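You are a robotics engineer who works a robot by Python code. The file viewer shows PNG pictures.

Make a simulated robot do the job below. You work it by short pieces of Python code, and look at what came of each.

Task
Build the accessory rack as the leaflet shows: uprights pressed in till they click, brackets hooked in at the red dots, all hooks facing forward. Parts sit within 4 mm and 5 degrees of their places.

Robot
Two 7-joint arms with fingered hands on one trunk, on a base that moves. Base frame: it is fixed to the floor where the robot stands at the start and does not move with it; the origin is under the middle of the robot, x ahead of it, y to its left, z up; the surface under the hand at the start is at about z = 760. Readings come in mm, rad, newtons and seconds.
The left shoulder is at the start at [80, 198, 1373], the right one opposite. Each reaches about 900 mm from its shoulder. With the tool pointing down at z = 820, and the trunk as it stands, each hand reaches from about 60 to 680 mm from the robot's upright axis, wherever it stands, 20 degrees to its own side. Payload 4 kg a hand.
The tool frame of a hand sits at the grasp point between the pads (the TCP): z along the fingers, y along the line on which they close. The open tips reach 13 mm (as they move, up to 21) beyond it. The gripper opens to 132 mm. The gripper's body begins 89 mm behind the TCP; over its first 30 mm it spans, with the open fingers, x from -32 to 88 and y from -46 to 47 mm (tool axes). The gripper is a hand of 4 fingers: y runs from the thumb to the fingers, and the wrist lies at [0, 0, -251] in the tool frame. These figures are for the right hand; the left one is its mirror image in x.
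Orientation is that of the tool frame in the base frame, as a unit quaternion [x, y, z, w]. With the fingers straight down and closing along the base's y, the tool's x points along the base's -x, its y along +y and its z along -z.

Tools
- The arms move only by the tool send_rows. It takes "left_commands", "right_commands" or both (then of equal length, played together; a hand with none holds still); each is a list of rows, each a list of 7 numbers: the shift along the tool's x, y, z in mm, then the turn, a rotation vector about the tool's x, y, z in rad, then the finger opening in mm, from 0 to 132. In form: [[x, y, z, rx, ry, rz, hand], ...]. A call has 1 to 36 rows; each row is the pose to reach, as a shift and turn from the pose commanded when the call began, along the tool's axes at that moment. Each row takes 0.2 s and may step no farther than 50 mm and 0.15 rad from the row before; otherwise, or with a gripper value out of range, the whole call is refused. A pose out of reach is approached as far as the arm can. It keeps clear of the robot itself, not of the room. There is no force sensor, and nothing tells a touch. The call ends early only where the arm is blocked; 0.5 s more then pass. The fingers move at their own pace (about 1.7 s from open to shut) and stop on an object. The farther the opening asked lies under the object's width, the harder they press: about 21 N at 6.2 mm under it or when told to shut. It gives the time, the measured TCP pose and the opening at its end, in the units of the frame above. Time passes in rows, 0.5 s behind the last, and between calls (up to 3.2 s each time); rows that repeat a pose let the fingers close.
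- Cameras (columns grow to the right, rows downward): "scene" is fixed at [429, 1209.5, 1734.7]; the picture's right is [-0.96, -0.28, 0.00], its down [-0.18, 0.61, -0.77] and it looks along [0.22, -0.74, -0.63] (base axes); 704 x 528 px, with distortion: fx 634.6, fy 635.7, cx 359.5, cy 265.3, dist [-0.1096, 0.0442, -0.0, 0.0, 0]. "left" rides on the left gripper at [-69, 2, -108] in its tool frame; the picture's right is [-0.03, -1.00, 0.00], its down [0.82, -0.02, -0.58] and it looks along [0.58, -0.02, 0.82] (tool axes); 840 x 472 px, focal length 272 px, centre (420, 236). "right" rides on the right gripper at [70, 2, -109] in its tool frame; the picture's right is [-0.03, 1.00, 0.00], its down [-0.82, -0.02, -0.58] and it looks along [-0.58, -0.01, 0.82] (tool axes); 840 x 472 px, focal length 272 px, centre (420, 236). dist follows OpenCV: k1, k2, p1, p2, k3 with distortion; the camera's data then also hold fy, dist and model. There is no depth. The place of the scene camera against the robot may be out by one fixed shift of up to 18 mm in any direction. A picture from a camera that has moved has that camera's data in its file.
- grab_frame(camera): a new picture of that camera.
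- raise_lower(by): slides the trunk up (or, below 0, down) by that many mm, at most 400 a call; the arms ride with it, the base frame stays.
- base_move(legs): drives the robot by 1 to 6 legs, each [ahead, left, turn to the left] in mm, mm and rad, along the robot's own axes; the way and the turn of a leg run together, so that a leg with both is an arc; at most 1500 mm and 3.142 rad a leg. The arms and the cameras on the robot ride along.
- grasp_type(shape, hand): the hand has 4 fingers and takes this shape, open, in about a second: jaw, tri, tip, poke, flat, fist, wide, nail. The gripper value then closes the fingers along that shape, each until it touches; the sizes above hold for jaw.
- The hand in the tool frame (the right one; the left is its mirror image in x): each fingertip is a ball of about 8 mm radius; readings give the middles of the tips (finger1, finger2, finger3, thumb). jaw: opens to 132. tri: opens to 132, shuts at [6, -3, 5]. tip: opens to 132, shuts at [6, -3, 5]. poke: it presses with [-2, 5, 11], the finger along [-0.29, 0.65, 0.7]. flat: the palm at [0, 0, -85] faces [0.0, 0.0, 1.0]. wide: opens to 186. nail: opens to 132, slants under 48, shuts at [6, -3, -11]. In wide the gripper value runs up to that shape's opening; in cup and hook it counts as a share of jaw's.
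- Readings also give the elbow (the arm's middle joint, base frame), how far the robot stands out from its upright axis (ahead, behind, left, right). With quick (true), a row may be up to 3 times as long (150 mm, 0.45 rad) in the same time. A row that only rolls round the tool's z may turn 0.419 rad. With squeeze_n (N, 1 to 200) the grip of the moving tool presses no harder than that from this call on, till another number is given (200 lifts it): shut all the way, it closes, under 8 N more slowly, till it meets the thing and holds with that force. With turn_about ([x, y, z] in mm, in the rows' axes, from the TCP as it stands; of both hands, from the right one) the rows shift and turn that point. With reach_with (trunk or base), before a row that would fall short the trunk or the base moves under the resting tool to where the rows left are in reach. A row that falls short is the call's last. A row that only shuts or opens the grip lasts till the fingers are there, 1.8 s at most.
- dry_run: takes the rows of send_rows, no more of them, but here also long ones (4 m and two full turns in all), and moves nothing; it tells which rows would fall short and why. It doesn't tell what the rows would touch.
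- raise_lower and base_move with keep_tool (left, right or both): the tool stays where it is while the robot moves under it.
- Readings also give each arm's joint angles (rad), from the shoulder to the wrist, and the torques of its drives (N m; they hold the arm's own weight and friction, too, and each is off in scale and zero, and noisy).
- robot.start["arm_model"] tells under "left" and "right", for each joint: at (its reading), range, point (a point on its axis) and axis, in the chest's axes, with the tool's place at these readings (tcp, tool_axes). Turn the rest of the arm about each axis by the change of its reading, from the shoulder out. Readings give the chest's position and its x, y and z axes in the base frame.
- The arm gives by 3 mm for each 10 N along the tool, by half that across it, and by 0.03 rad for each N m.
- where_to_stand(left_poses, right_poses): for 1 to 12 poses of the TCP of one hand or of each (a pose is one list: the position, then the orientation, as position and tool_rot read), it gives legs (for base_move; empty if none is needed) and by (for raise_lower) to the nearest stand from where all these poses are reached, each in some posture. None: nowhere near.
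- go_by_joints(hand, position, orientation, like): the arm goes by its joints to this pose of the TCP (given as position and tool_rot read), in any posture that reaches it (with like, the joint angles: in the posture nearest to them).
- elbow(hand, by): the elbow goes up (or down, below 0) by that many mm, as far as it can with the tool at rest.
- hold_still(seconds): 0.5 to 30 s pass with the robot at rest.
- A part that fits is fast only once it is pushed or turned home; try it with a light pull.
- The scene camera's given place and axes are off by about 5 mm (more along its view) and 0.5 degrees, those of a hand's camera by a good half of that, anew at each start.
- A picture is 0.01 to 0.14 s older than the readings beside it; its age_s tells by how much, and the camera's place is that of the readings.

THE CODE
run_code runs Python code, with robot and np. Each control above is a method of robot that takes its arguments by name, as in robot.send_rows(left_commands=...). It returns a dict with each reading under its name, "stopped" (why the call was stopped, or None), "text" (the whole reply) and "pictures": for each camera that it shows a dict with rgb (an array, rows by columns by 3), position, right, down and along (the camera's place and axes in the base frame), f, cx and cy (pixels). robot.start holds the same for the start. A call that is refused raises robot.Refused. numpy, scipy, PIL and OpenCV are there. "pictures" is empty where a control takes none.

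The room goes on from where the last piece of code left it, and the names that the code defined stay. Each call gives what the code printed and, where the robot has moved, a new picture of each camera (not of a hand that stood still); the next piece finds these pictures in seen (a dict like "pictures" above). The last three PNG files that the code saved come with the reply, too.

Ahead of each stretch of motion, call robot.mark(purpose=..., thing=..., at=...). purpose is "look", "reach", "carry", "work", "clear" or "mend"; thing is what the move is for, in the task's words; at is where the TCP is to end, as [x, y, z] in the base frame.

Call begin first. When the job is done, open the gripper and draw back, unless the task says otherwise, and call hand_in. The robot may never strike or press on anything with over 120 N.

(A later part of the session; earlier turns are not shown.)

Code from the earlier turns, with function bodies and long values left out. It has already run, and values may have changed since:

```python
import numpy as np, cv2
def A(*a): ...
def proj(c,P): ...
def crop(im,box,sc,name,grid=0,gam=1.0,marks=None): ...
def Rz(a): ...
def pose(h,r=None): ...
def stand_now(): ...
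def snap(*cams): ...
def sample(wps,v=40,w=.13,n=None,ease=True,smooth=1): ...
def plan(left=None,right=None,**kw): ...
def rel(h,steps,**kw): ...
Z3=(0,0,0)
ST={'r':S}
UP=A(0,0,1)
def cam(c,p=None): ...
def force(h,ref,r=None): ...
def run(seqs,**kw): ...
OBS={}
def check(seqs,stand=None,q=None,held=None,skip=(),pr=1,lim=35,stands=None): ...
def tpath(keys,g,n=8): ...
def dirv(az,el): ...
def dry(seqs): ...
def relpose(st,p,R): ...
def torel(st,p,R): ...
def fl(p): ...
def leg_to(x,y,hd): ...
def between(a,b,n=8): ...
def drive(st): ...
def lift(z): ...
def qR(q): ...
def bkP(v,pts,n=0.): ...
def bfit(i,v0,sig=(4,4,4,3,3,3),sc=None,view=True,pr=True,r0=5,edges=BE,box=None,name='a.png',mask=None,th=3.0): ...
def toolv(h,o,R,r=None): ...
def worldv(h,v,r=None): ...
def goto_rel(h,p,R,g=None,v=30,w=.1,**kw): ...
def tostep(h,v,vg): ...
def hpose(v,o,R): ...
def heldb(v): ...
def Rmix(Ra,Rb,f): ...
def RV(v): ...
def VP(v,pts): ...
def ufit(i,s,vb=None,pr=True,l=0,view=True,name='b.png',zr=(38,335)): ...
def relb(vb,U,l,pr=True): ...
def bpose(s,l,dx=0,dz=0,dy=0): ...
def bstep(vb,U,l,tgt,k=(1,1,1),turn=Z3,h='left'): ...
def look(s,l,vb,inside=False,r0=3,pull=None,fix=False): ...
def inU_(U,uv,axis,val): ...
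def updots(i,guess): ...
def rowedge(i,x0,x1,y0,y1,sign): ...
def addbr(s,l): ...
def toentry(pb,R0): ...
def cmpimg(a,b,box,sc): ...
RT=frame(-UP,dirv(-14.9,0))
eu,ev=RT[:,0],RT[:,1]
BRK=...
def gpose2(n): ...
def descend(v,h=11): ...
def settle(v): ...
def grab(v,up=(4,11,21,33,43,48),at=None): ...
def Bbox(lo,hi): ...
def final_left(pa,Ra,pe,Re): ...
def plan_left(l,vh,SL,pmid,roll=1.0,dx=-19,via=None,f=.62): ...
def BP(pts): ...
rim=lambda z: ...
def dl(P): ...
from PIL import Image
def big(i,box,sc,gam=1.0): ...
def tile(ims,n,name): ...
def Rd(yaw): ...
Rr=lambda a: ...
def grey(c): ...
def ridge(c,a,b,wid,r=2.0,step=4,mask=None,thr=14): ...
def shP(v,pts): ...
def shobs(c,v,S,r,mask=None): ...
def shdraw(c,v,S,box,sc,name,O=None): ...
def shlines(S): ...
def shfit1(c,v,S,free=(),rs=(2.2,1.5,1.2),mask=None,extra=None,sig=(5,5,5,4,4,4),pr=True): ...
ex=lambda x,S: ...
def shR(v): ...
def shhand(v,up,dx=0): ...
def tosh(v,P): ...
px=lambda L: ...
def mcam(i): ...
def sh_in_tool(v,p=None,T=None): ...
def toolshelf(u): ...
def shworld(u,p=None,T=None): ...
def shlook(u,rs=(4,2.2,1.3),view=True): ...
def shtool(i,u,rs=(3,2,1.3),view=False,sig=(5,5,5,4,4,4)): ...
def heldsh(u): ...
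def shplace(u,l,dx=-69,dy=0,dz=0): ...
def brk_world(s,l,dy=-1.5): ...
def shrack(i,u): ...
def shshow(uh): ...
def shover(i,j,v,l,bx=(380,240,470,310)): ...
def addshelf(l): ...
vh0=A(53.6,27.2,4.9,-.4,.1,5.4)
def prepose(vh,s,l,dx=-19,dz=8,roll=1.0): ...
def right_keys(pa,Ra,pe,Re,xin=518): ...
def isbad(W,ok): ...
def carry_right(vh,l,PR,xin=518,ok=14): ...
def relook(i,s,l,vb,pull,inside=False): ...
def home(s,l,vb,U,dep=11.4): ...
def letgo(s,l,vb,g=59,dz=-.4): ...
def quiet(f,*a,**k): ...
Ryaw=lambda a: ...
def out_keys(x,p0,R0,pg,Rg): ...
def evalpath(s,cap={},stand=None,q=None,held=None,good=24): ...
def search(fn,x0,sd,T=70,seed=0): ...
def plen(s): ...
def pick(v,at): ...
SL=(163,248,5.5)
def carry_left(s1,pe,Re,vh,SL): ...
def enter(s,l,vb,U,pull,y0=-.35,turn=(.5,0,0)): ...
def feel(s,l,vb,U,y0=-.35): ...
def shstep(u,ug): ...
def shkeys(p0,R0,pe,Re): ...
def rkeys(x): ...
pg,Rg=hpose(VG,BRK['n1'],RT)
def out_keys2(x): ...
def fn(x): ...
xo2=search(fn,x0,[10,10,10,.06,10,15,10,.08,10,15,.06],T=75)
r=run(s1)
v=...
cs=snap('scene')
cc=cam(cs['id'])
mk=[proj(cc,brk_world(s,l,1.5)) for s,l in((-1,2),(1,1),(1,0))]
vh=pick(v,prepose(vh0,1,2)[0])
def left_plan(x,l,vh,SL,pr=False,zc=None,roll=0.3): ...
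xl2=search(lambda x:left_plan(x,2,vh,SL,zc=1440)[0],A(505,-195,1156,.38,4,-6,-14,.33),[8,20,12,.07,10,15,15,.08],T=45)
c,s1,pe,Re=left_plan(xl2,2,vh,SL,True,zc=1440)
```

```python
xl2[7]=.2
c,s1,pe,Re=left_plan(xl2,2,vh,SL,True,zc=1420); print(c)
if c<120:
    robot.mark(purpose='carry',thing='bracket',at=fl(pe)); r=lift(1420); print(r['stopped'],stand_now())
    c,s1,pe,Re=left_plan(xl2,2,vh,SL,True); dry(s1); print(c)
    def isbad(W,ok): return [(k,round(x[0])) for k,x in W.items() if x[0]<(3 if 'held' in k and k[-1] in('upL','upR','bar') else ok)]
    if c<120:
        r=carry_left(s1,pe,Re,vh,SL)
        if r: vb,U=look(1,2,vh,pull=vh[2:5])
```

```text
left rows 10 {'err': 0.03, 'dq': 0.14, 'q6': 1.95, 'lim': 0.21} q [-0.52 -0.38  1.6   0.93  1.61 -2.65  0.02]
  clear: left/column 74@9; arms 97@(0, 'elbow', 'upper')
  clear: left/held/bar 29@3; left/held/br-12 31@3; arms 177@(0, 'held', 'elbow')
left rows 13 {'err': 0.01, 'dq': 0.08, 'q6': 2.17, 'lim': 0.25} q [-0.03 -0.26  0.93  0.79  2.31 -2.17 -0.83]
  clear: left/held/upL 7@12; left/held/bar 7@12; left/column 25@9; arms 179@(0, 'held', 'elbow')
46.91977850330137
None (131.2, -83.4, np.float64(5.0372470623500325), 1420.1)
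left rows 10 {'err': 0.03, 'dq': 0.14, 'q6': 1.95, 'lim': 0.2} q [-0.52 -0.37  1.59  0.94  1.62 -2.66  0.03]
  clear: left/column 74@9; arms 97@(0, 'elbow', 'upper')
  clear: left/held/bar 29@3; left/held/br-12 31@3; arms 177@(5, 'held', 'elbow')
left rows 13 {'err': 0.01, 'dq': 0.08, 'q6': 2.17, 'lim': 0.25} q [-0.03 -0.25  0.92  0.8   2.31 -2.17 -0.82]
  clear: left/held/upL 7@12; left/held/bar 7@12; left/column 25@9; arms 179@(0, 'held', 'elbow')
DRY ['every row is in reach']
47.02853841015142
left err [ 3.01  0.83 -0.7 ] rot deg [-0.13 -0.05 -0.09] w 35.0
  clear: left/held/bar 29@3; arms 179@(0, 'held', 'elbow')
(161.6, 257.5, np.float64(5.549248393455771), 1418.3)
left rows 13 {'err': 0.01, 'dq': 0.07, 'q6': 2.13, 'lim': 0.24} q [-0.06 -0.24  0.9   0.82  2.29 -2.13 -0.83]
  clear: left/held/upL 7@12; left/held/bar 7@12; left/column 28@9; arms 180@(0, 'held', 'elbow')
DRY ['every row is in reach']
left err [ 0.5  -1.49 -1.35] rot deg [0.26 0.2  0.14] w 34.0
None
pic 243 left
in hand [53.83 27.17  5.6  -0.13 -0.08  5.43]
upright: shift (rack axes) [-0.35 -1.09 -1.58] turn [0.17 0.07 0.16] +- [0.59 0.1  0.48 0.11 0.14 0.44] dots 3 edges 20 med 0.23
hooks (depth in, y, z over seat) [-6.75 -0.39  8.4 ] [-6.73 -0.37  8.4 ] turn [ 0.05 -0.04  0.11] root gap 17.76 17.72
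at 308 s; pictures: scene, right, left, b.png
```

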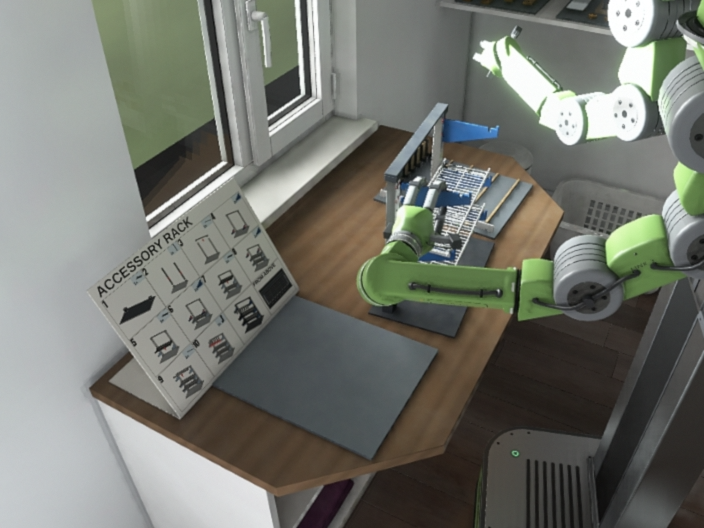

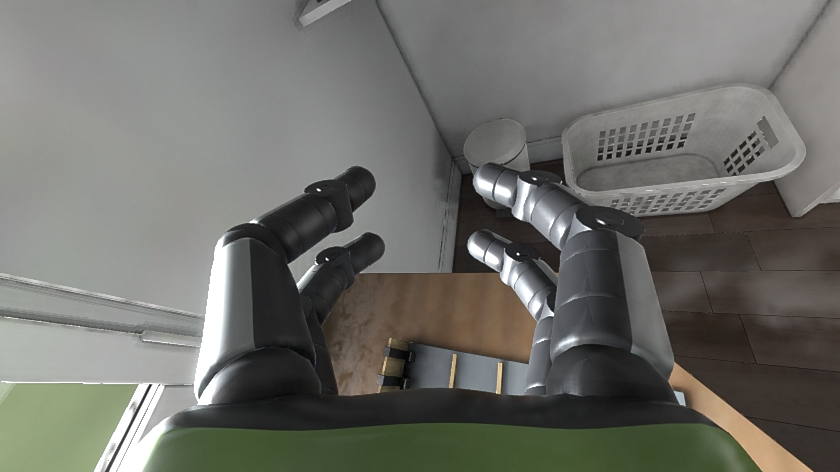

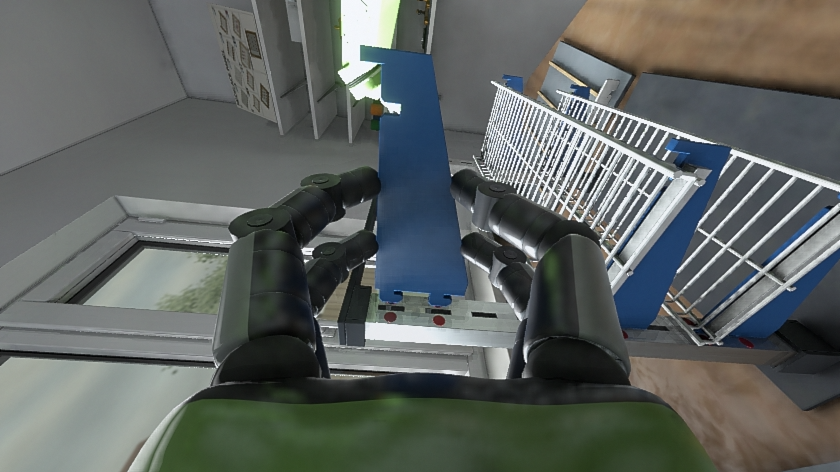

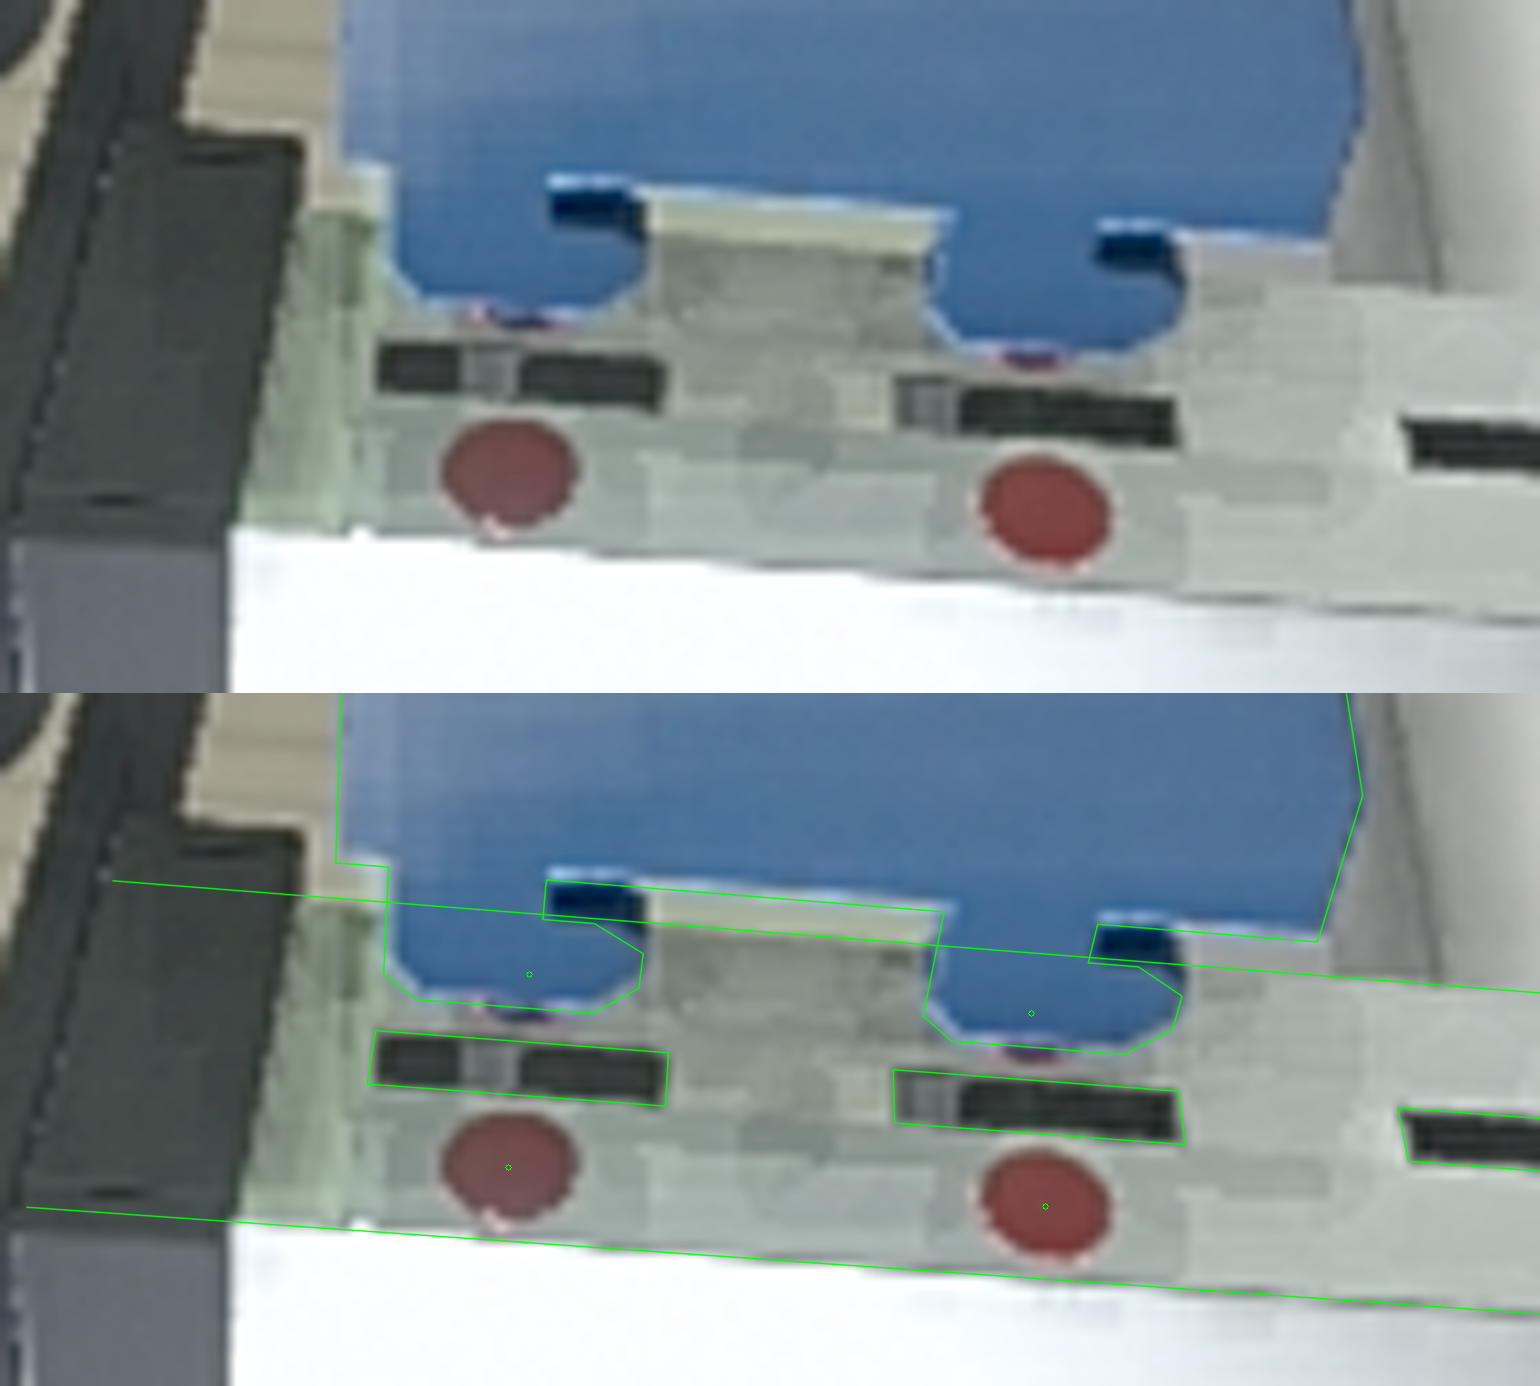

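```python
vb,U,ok=enter(1,2,vb,U,A(5.4,0,-.1),y0=-.25,turn=(0.05,0,0.1))
```

```text
[ 4.93 -0.41 -0.56] [ 0.01  0.04 -0.01]
left p [ 589.3  225.1 1079.4] err [ 0.37 -2.19 -1.19] rot deg [0.34 0.15 0.16] w 34.0
pic 244 left
in hand [53.83 27.22  5.28 -0.26  0.15  5.45]
upright: shift (rack axes) [ 0.03 -2.01 -1.74] turn [0.2  0.13 0.03] +- [0.59 0.1  0.49 0.13 0.16 0.43] dots 3 edges 19 med 0.22
hooks (depth in, y, z over seat) [-2.24  0.28  8.19] [-2.17  0.27  8.19] turn [-0.02 -0.12  0.48] root gap 13.260000000000002 13.14
[ 4.42 -1.03 -0.5 ]
left p [ 594.4  225.9 1078.2] err [ 1.05 -0.35 -1.88] rot deg [0.35 0.15 0.32] w 34.0
[-0.1 -2.5  1.3  0.4  0.1  0.1]
pic 245 left
in hand [53.87 27.24  5.27 -0.25  0.13  5.47]
upright: shift (rack axes) [ 0.47 -0.33 -1.38] turn [0.16 0.05 0.15] +- [0.54 0.09 0.46 0.11 0.13 0.45] dots 3 edges 17 med 0.2
hooks (depth in, y, z over seat) [2.37 0.17 6.67] [2.41 0.19 6.67] turn [ 0.04 -0.06  0.5 ] root gap 8.64 8.579999999999998
at 310 s; pictures: scene, left, b.png
```

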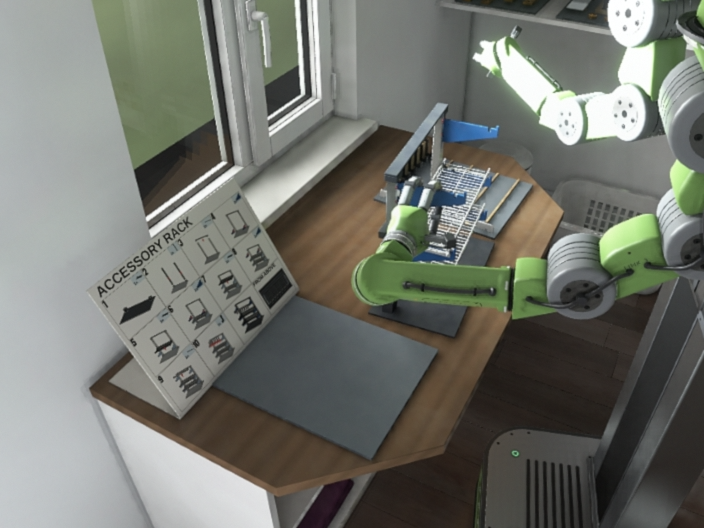

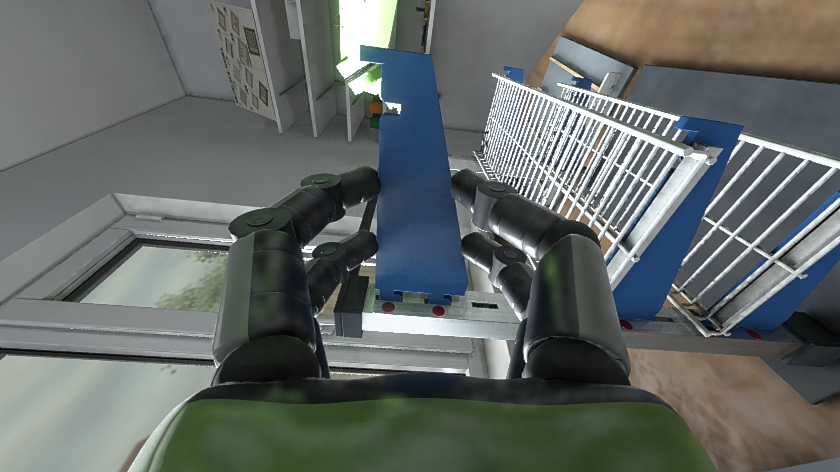

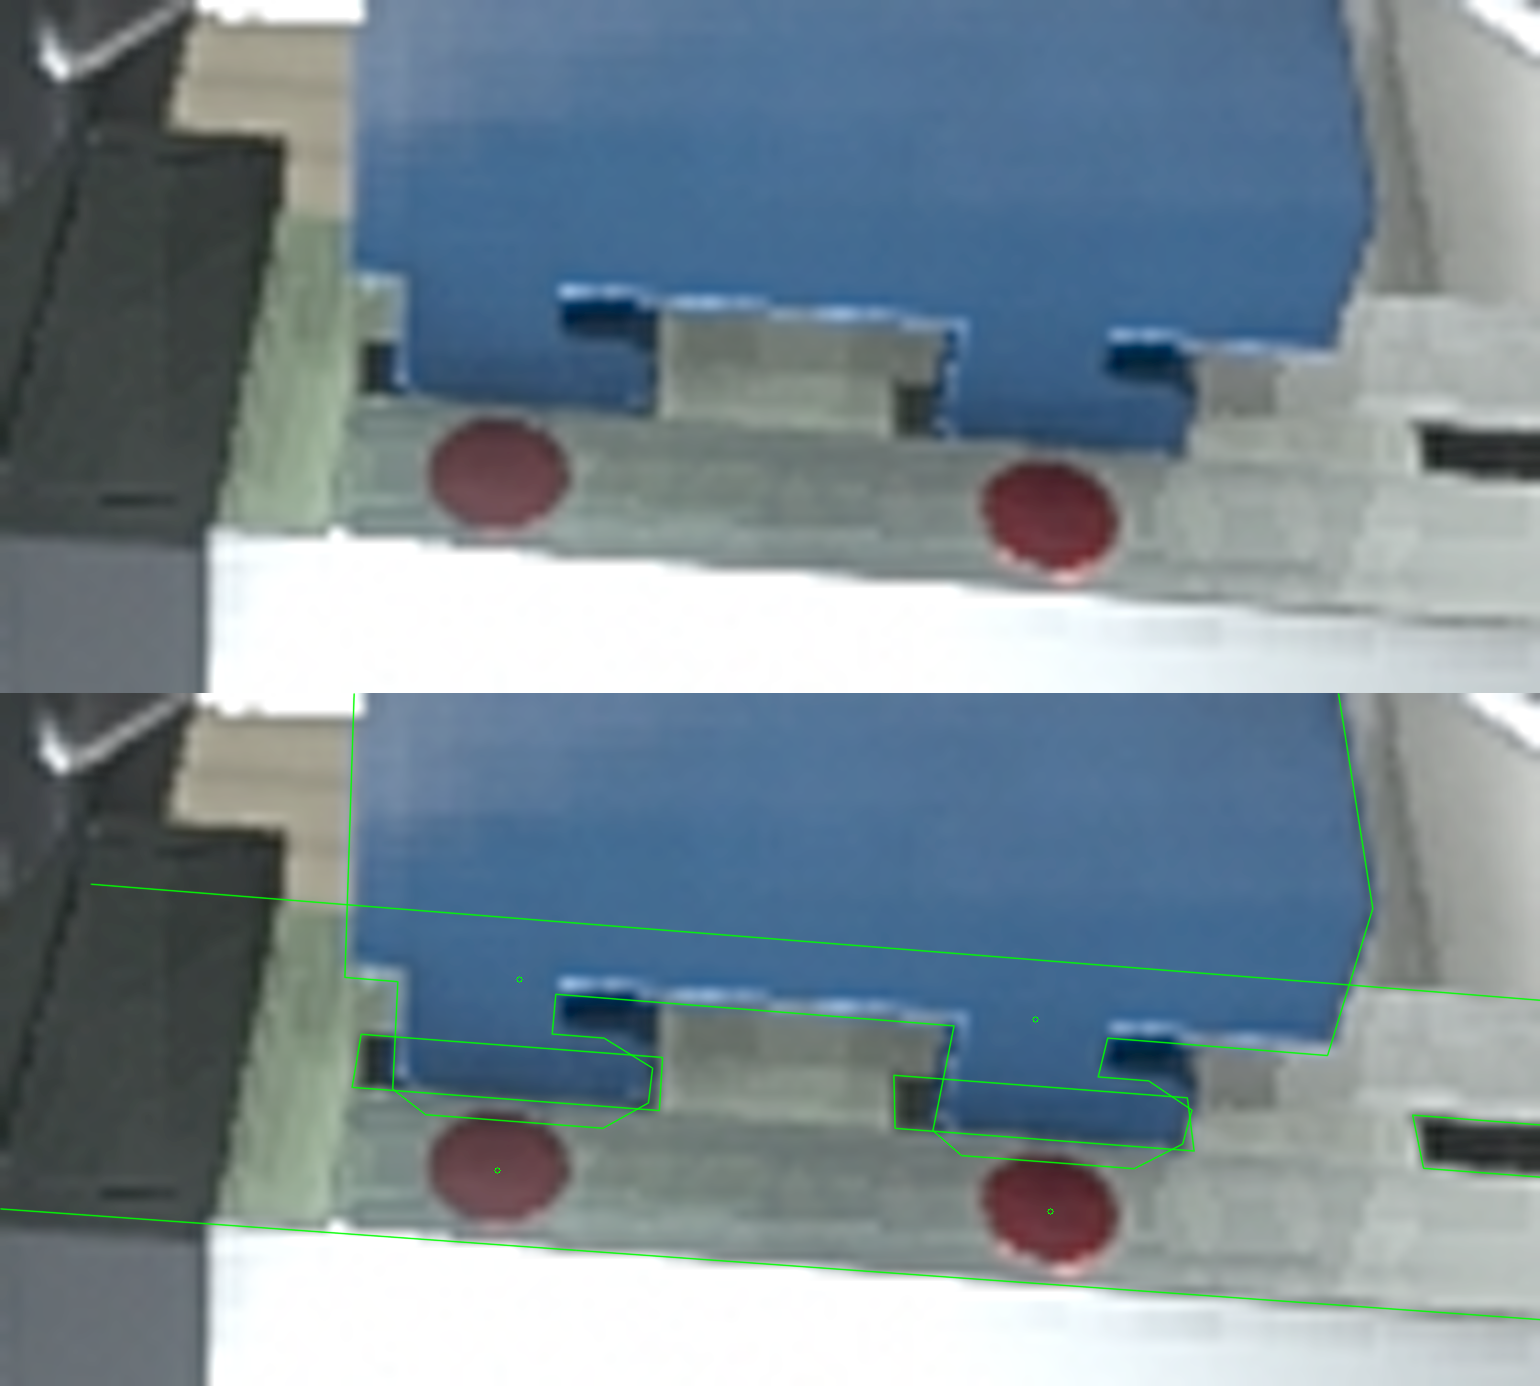

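```python
vb,U,ok=home(1,2,vb,U,dep=11.1)
o=relb(vb,U,2,False)[0].mean(0)
if ok and o[2]<1.0 and o[0]>10.6: letgo(1,2,vb,g=62,dz=-.2)
```

```text
[ 8.65 -1.    0.92]
left p [ 602.4  224.3 1079.3] err [ 0.4  -0.95 -1.7 ] rot deg [0.26 0.16 0.16] w 34.0
[-0.1  0.4 -0.3 -0.   0.   0. ]
pic 246 left
in hand [53.87 27.29  5.25 -0.19  0.25  5.62]
upright: shift (rack axes) [-0.41 -0.17 -1.21] turn [0.51 0.57 0.13] +- [1.4  0.38 1.14 0.28 0.33 0.46] dots 2 edges 9 med 0.22
hooks (depth in, y, z over seat) [11.25 -0.69  7.74] [11.66 -0.88  7.75] turn [-0.34 -0.73  0.48] root gap -0.11999999999999922 -0.8499999999999996
[-0.06  0.01 -7.64]
left p [ 602.8  222.3 1073.2] err [ 0.86 -2.96 -0.16] rot deg [0.27 0.16 0.32] w 34.0
[ 0.6 -0.5 -0.4 -0.1 -0.  -0.1]
pic 247 left
in hand [53.82 27.44  5.21 -0.12  0.34  5.77]
upright: shift (rack axes) [ 1.12 -2.78 -2.46] turn [0.25 0.23 0.5 ] +- [1.1  0.21 0.97 0.24 0.28 0.53] dots 2 edges 11 med 0.2
hooks (depth in, y, z over seat) [10.48  0.12  3.04] [10.78  0.12  3.04] turn [-0.   -0.54  0.35] root gap 0.6199999999999992 0.08999999999999986
at 311 s; pictures: scene, left, b.png
```

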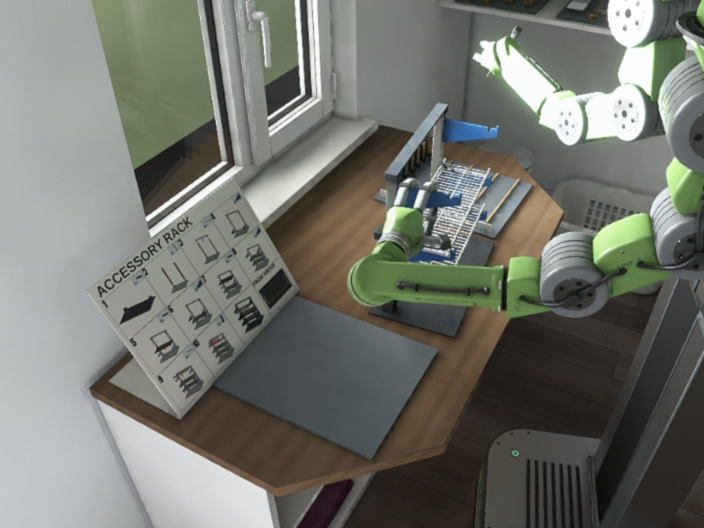

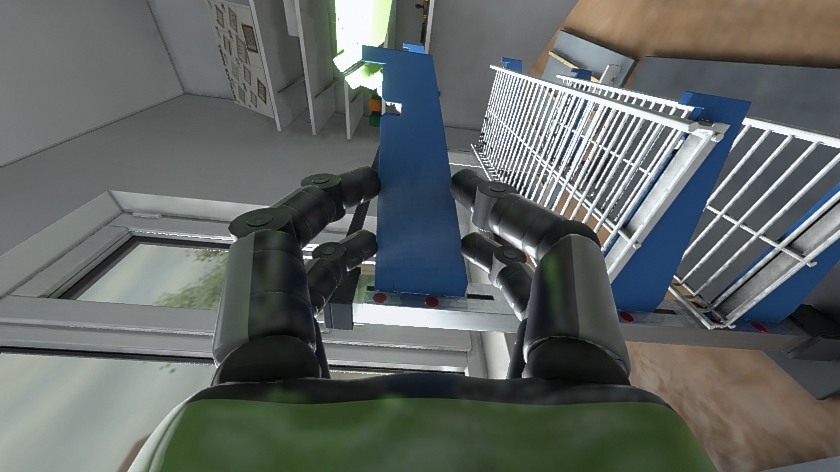

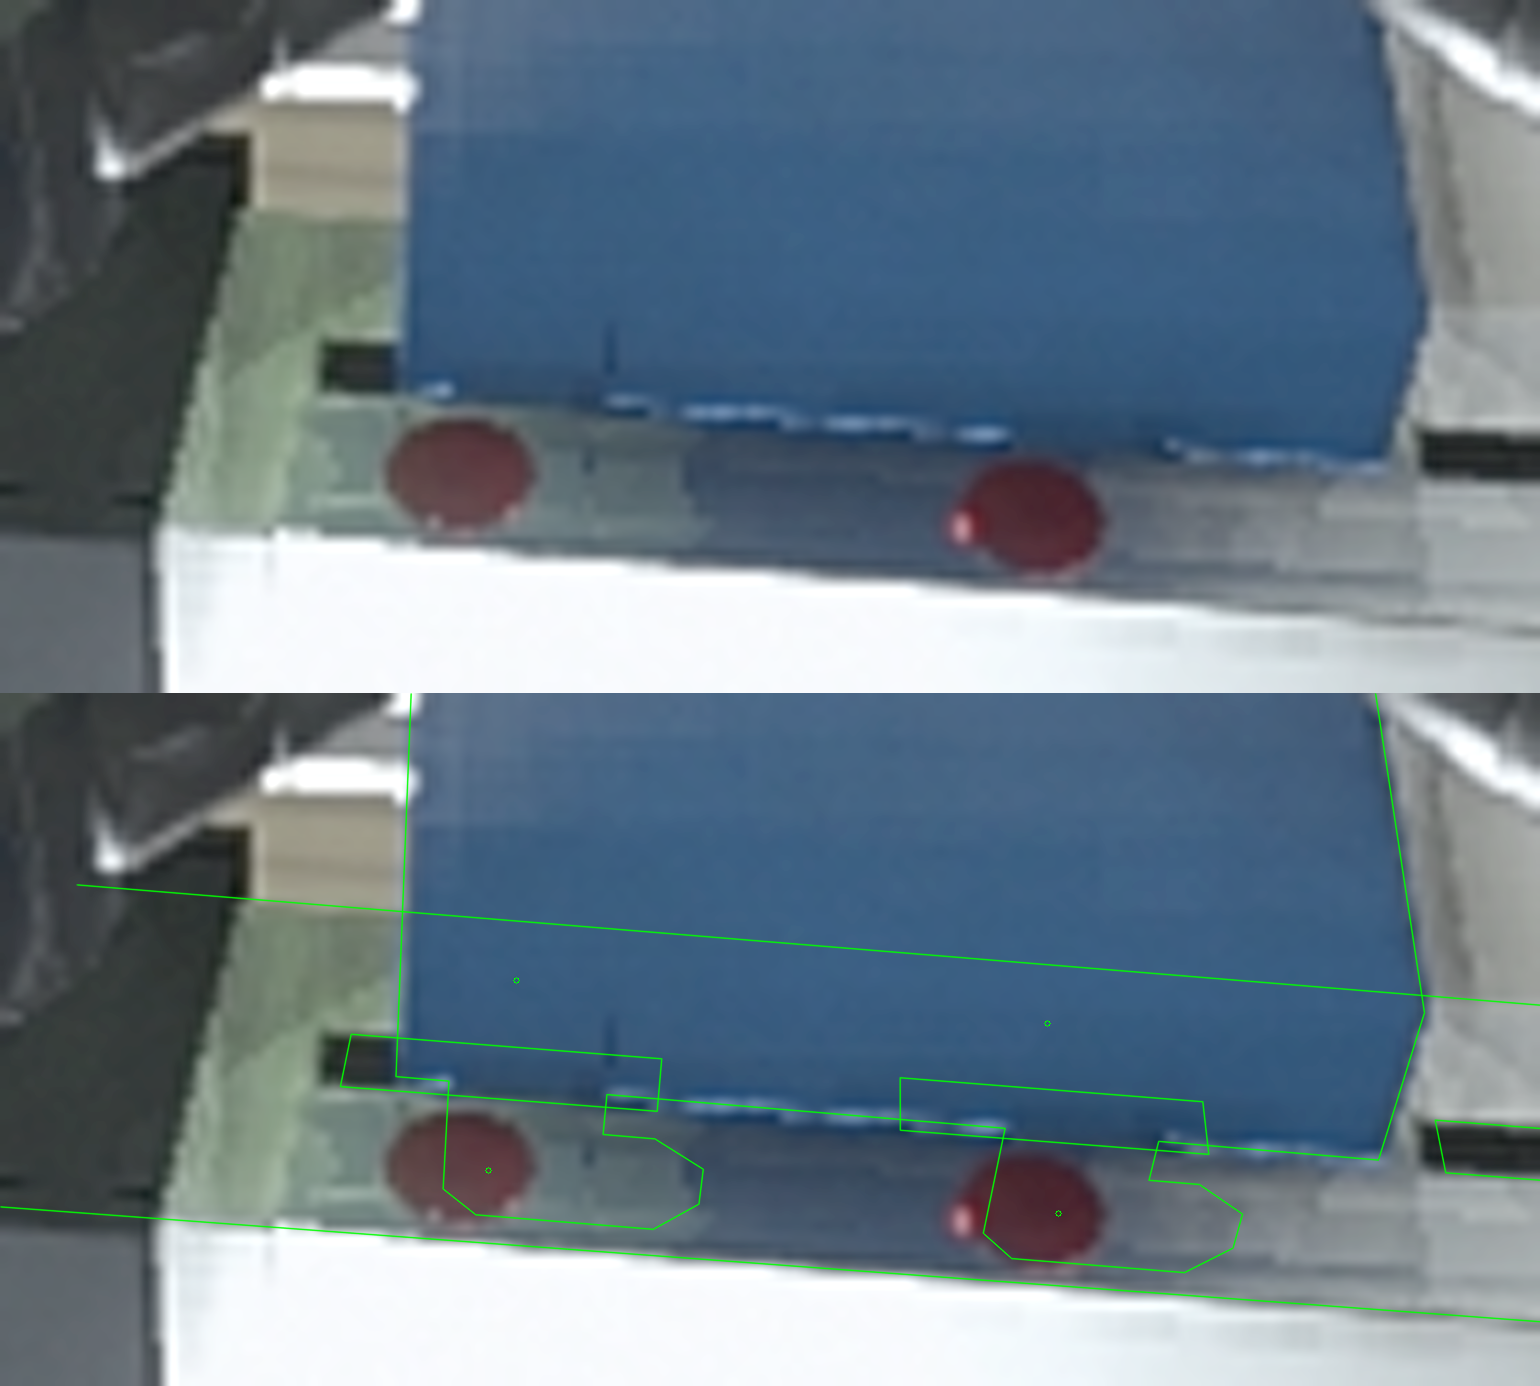

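```python
ref=ST['r']; rel('left',[(-1.4*UP,Z3,0)]); print(force('left',ref))
letgo(1,2,vb,g=62,dz=0)
```

```text
left p [ 601.8  222.5 1071.4] err [-0.14 -2.76 -0.56] rot deg [ 0.26 -0.    0.32] w 34.0
[ 0.8  1.5 -1.2 -0.2  0.  -0.3]
left p [ 601.7  222.3 1071.2] err [-0.24 -2.96 -0.76] rot deg [0.34 0.07 0.24] w 62.9
pic 248 left
in hand [53.65 27.88  5.17 -0.06  0.41  6.31]
upright: shift (rack axes) [-0.43 -2.05 -1.16] turn [-0.04 -0.19  0.31] +- [0.57 0.14 0.52 0.14 0.16 0.47] dots 2 edges 14 med 0.17
hooks (depth in, y, z over seat) [10.95 -0.83  0.37] [11.37 -0.58  0.37] turn [ 0.44 -0.75  0.53] root gap 0.17999999999999972 -0.5600000000000005
at 313 s; pictures: scene, left, b.png
```

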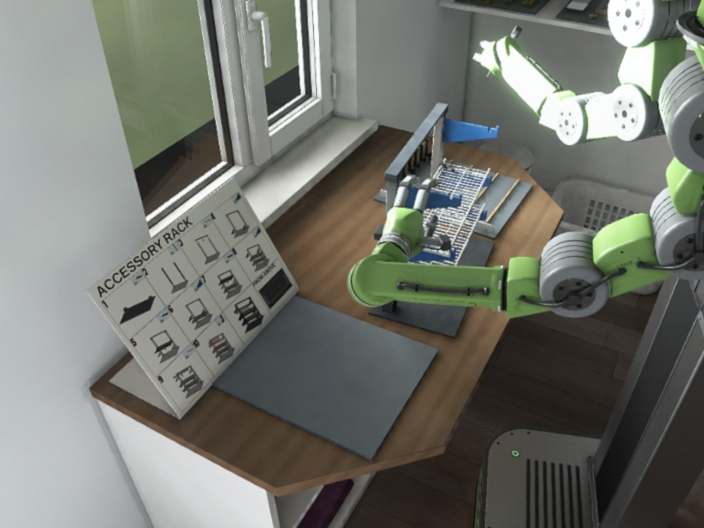

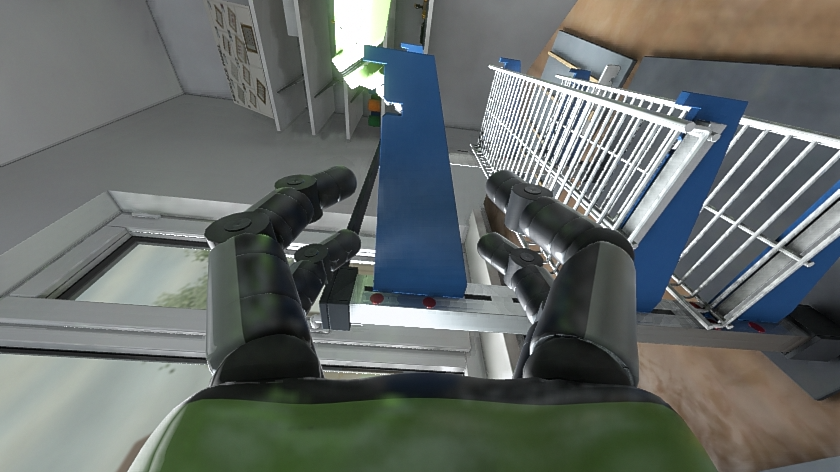

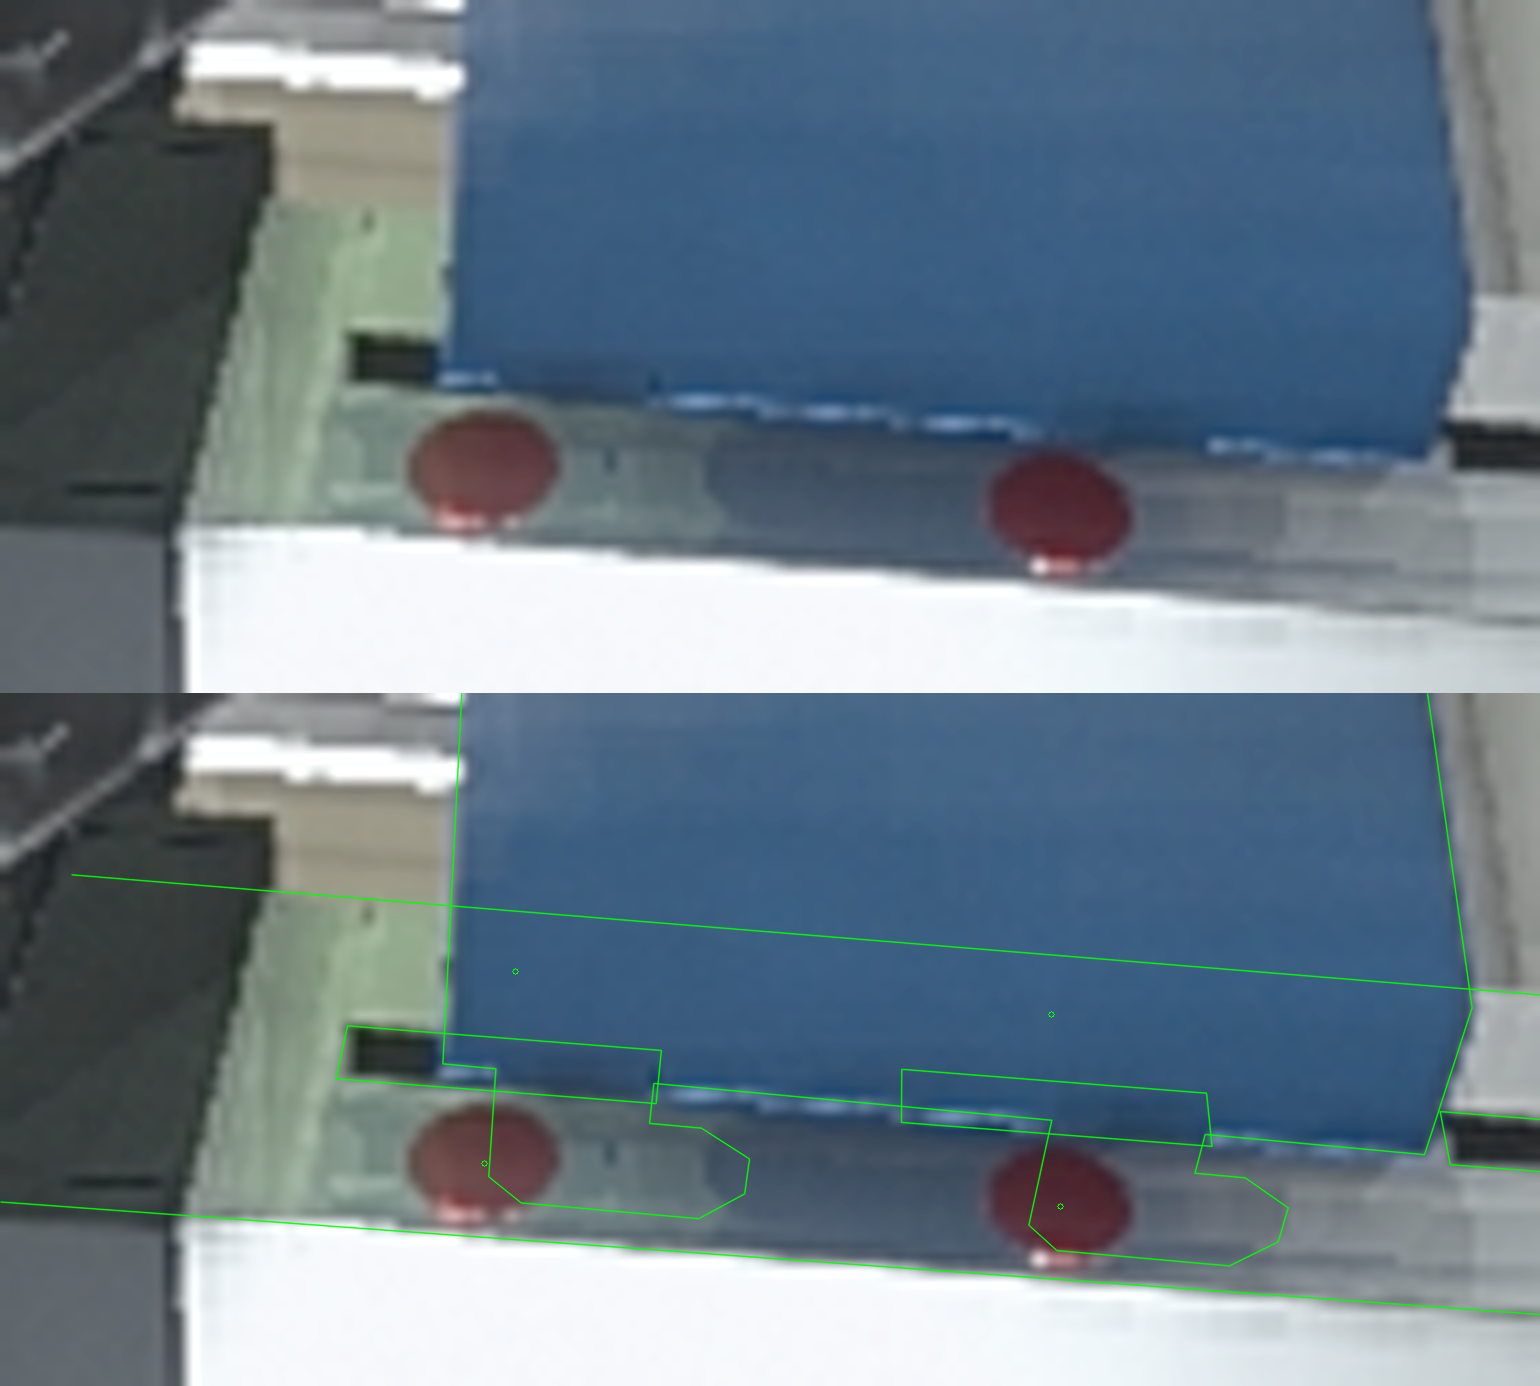

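```python
print(eu,ev,OBS['rail'],OBS['hooks'])
TU=dirv(-14.9,0); TV=np.cross(UP,TU); T0=A(640,-172,0)
def tray(P): P=np.array(P,float); return T0+P[...,0:1]*TU+P[...,1:2]*TV+P[...,2:3]*UP
def totray(P): P=np.array(P,float)-T0; return np.stack([P@TU,P@TV,P[...,2]],-1)
for i in (184,187,190,197,222,223,226,237,240): print(i,np.round(totray(cam(i)['position'])))
tile([big(223,(440,40,620,380),4,.8),big(237,(590,40,770,380),4,.8)],2,'a.png')
tile([big(197,(620,80,840,390),3.6,.8),big(184,(620,80,840,390),3.6,.8)],2,'b.png')
Image.fromarray(cam(222)['rgb']).resize((1680,944),Image.BICUBIC).save('c.png')
```

```text
[ 0.97 -0.26  0.  ] [-0.26 -0.97  0.  ] (array([ 640., -172.,  779.]), array([170.,   3.,  13.]), array([[ 0.98,  0.2 ,  0.  ],
       [-0.2 ,  0.98,  0.  ],
       [ 0.  ,  0.  ,  1.  ]])) (array([ 775., -355.,  805.]), array([ 22., 135.,  42.]), array([[ 0.98,  0.2 ,  0.  ],
       [-0.2 ,  0.98,  0.  ],
       [ 0.  ,  0.  ,  1.  ]]))
184 [ -26. -245.  939.]
187 [ -27. -247.  897.]
190 [-116. -171.  994.]
197 [-175. -247.  939.]
222 [-158. -187. 1131.]
223 [-173.  -79.  939.]
226 [-171.  -81.  898.]
237 [-176. -162.  937.]
240 [-172. -163.  895.]
at 313 s; pictures: a.png, b.png, c.png
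```

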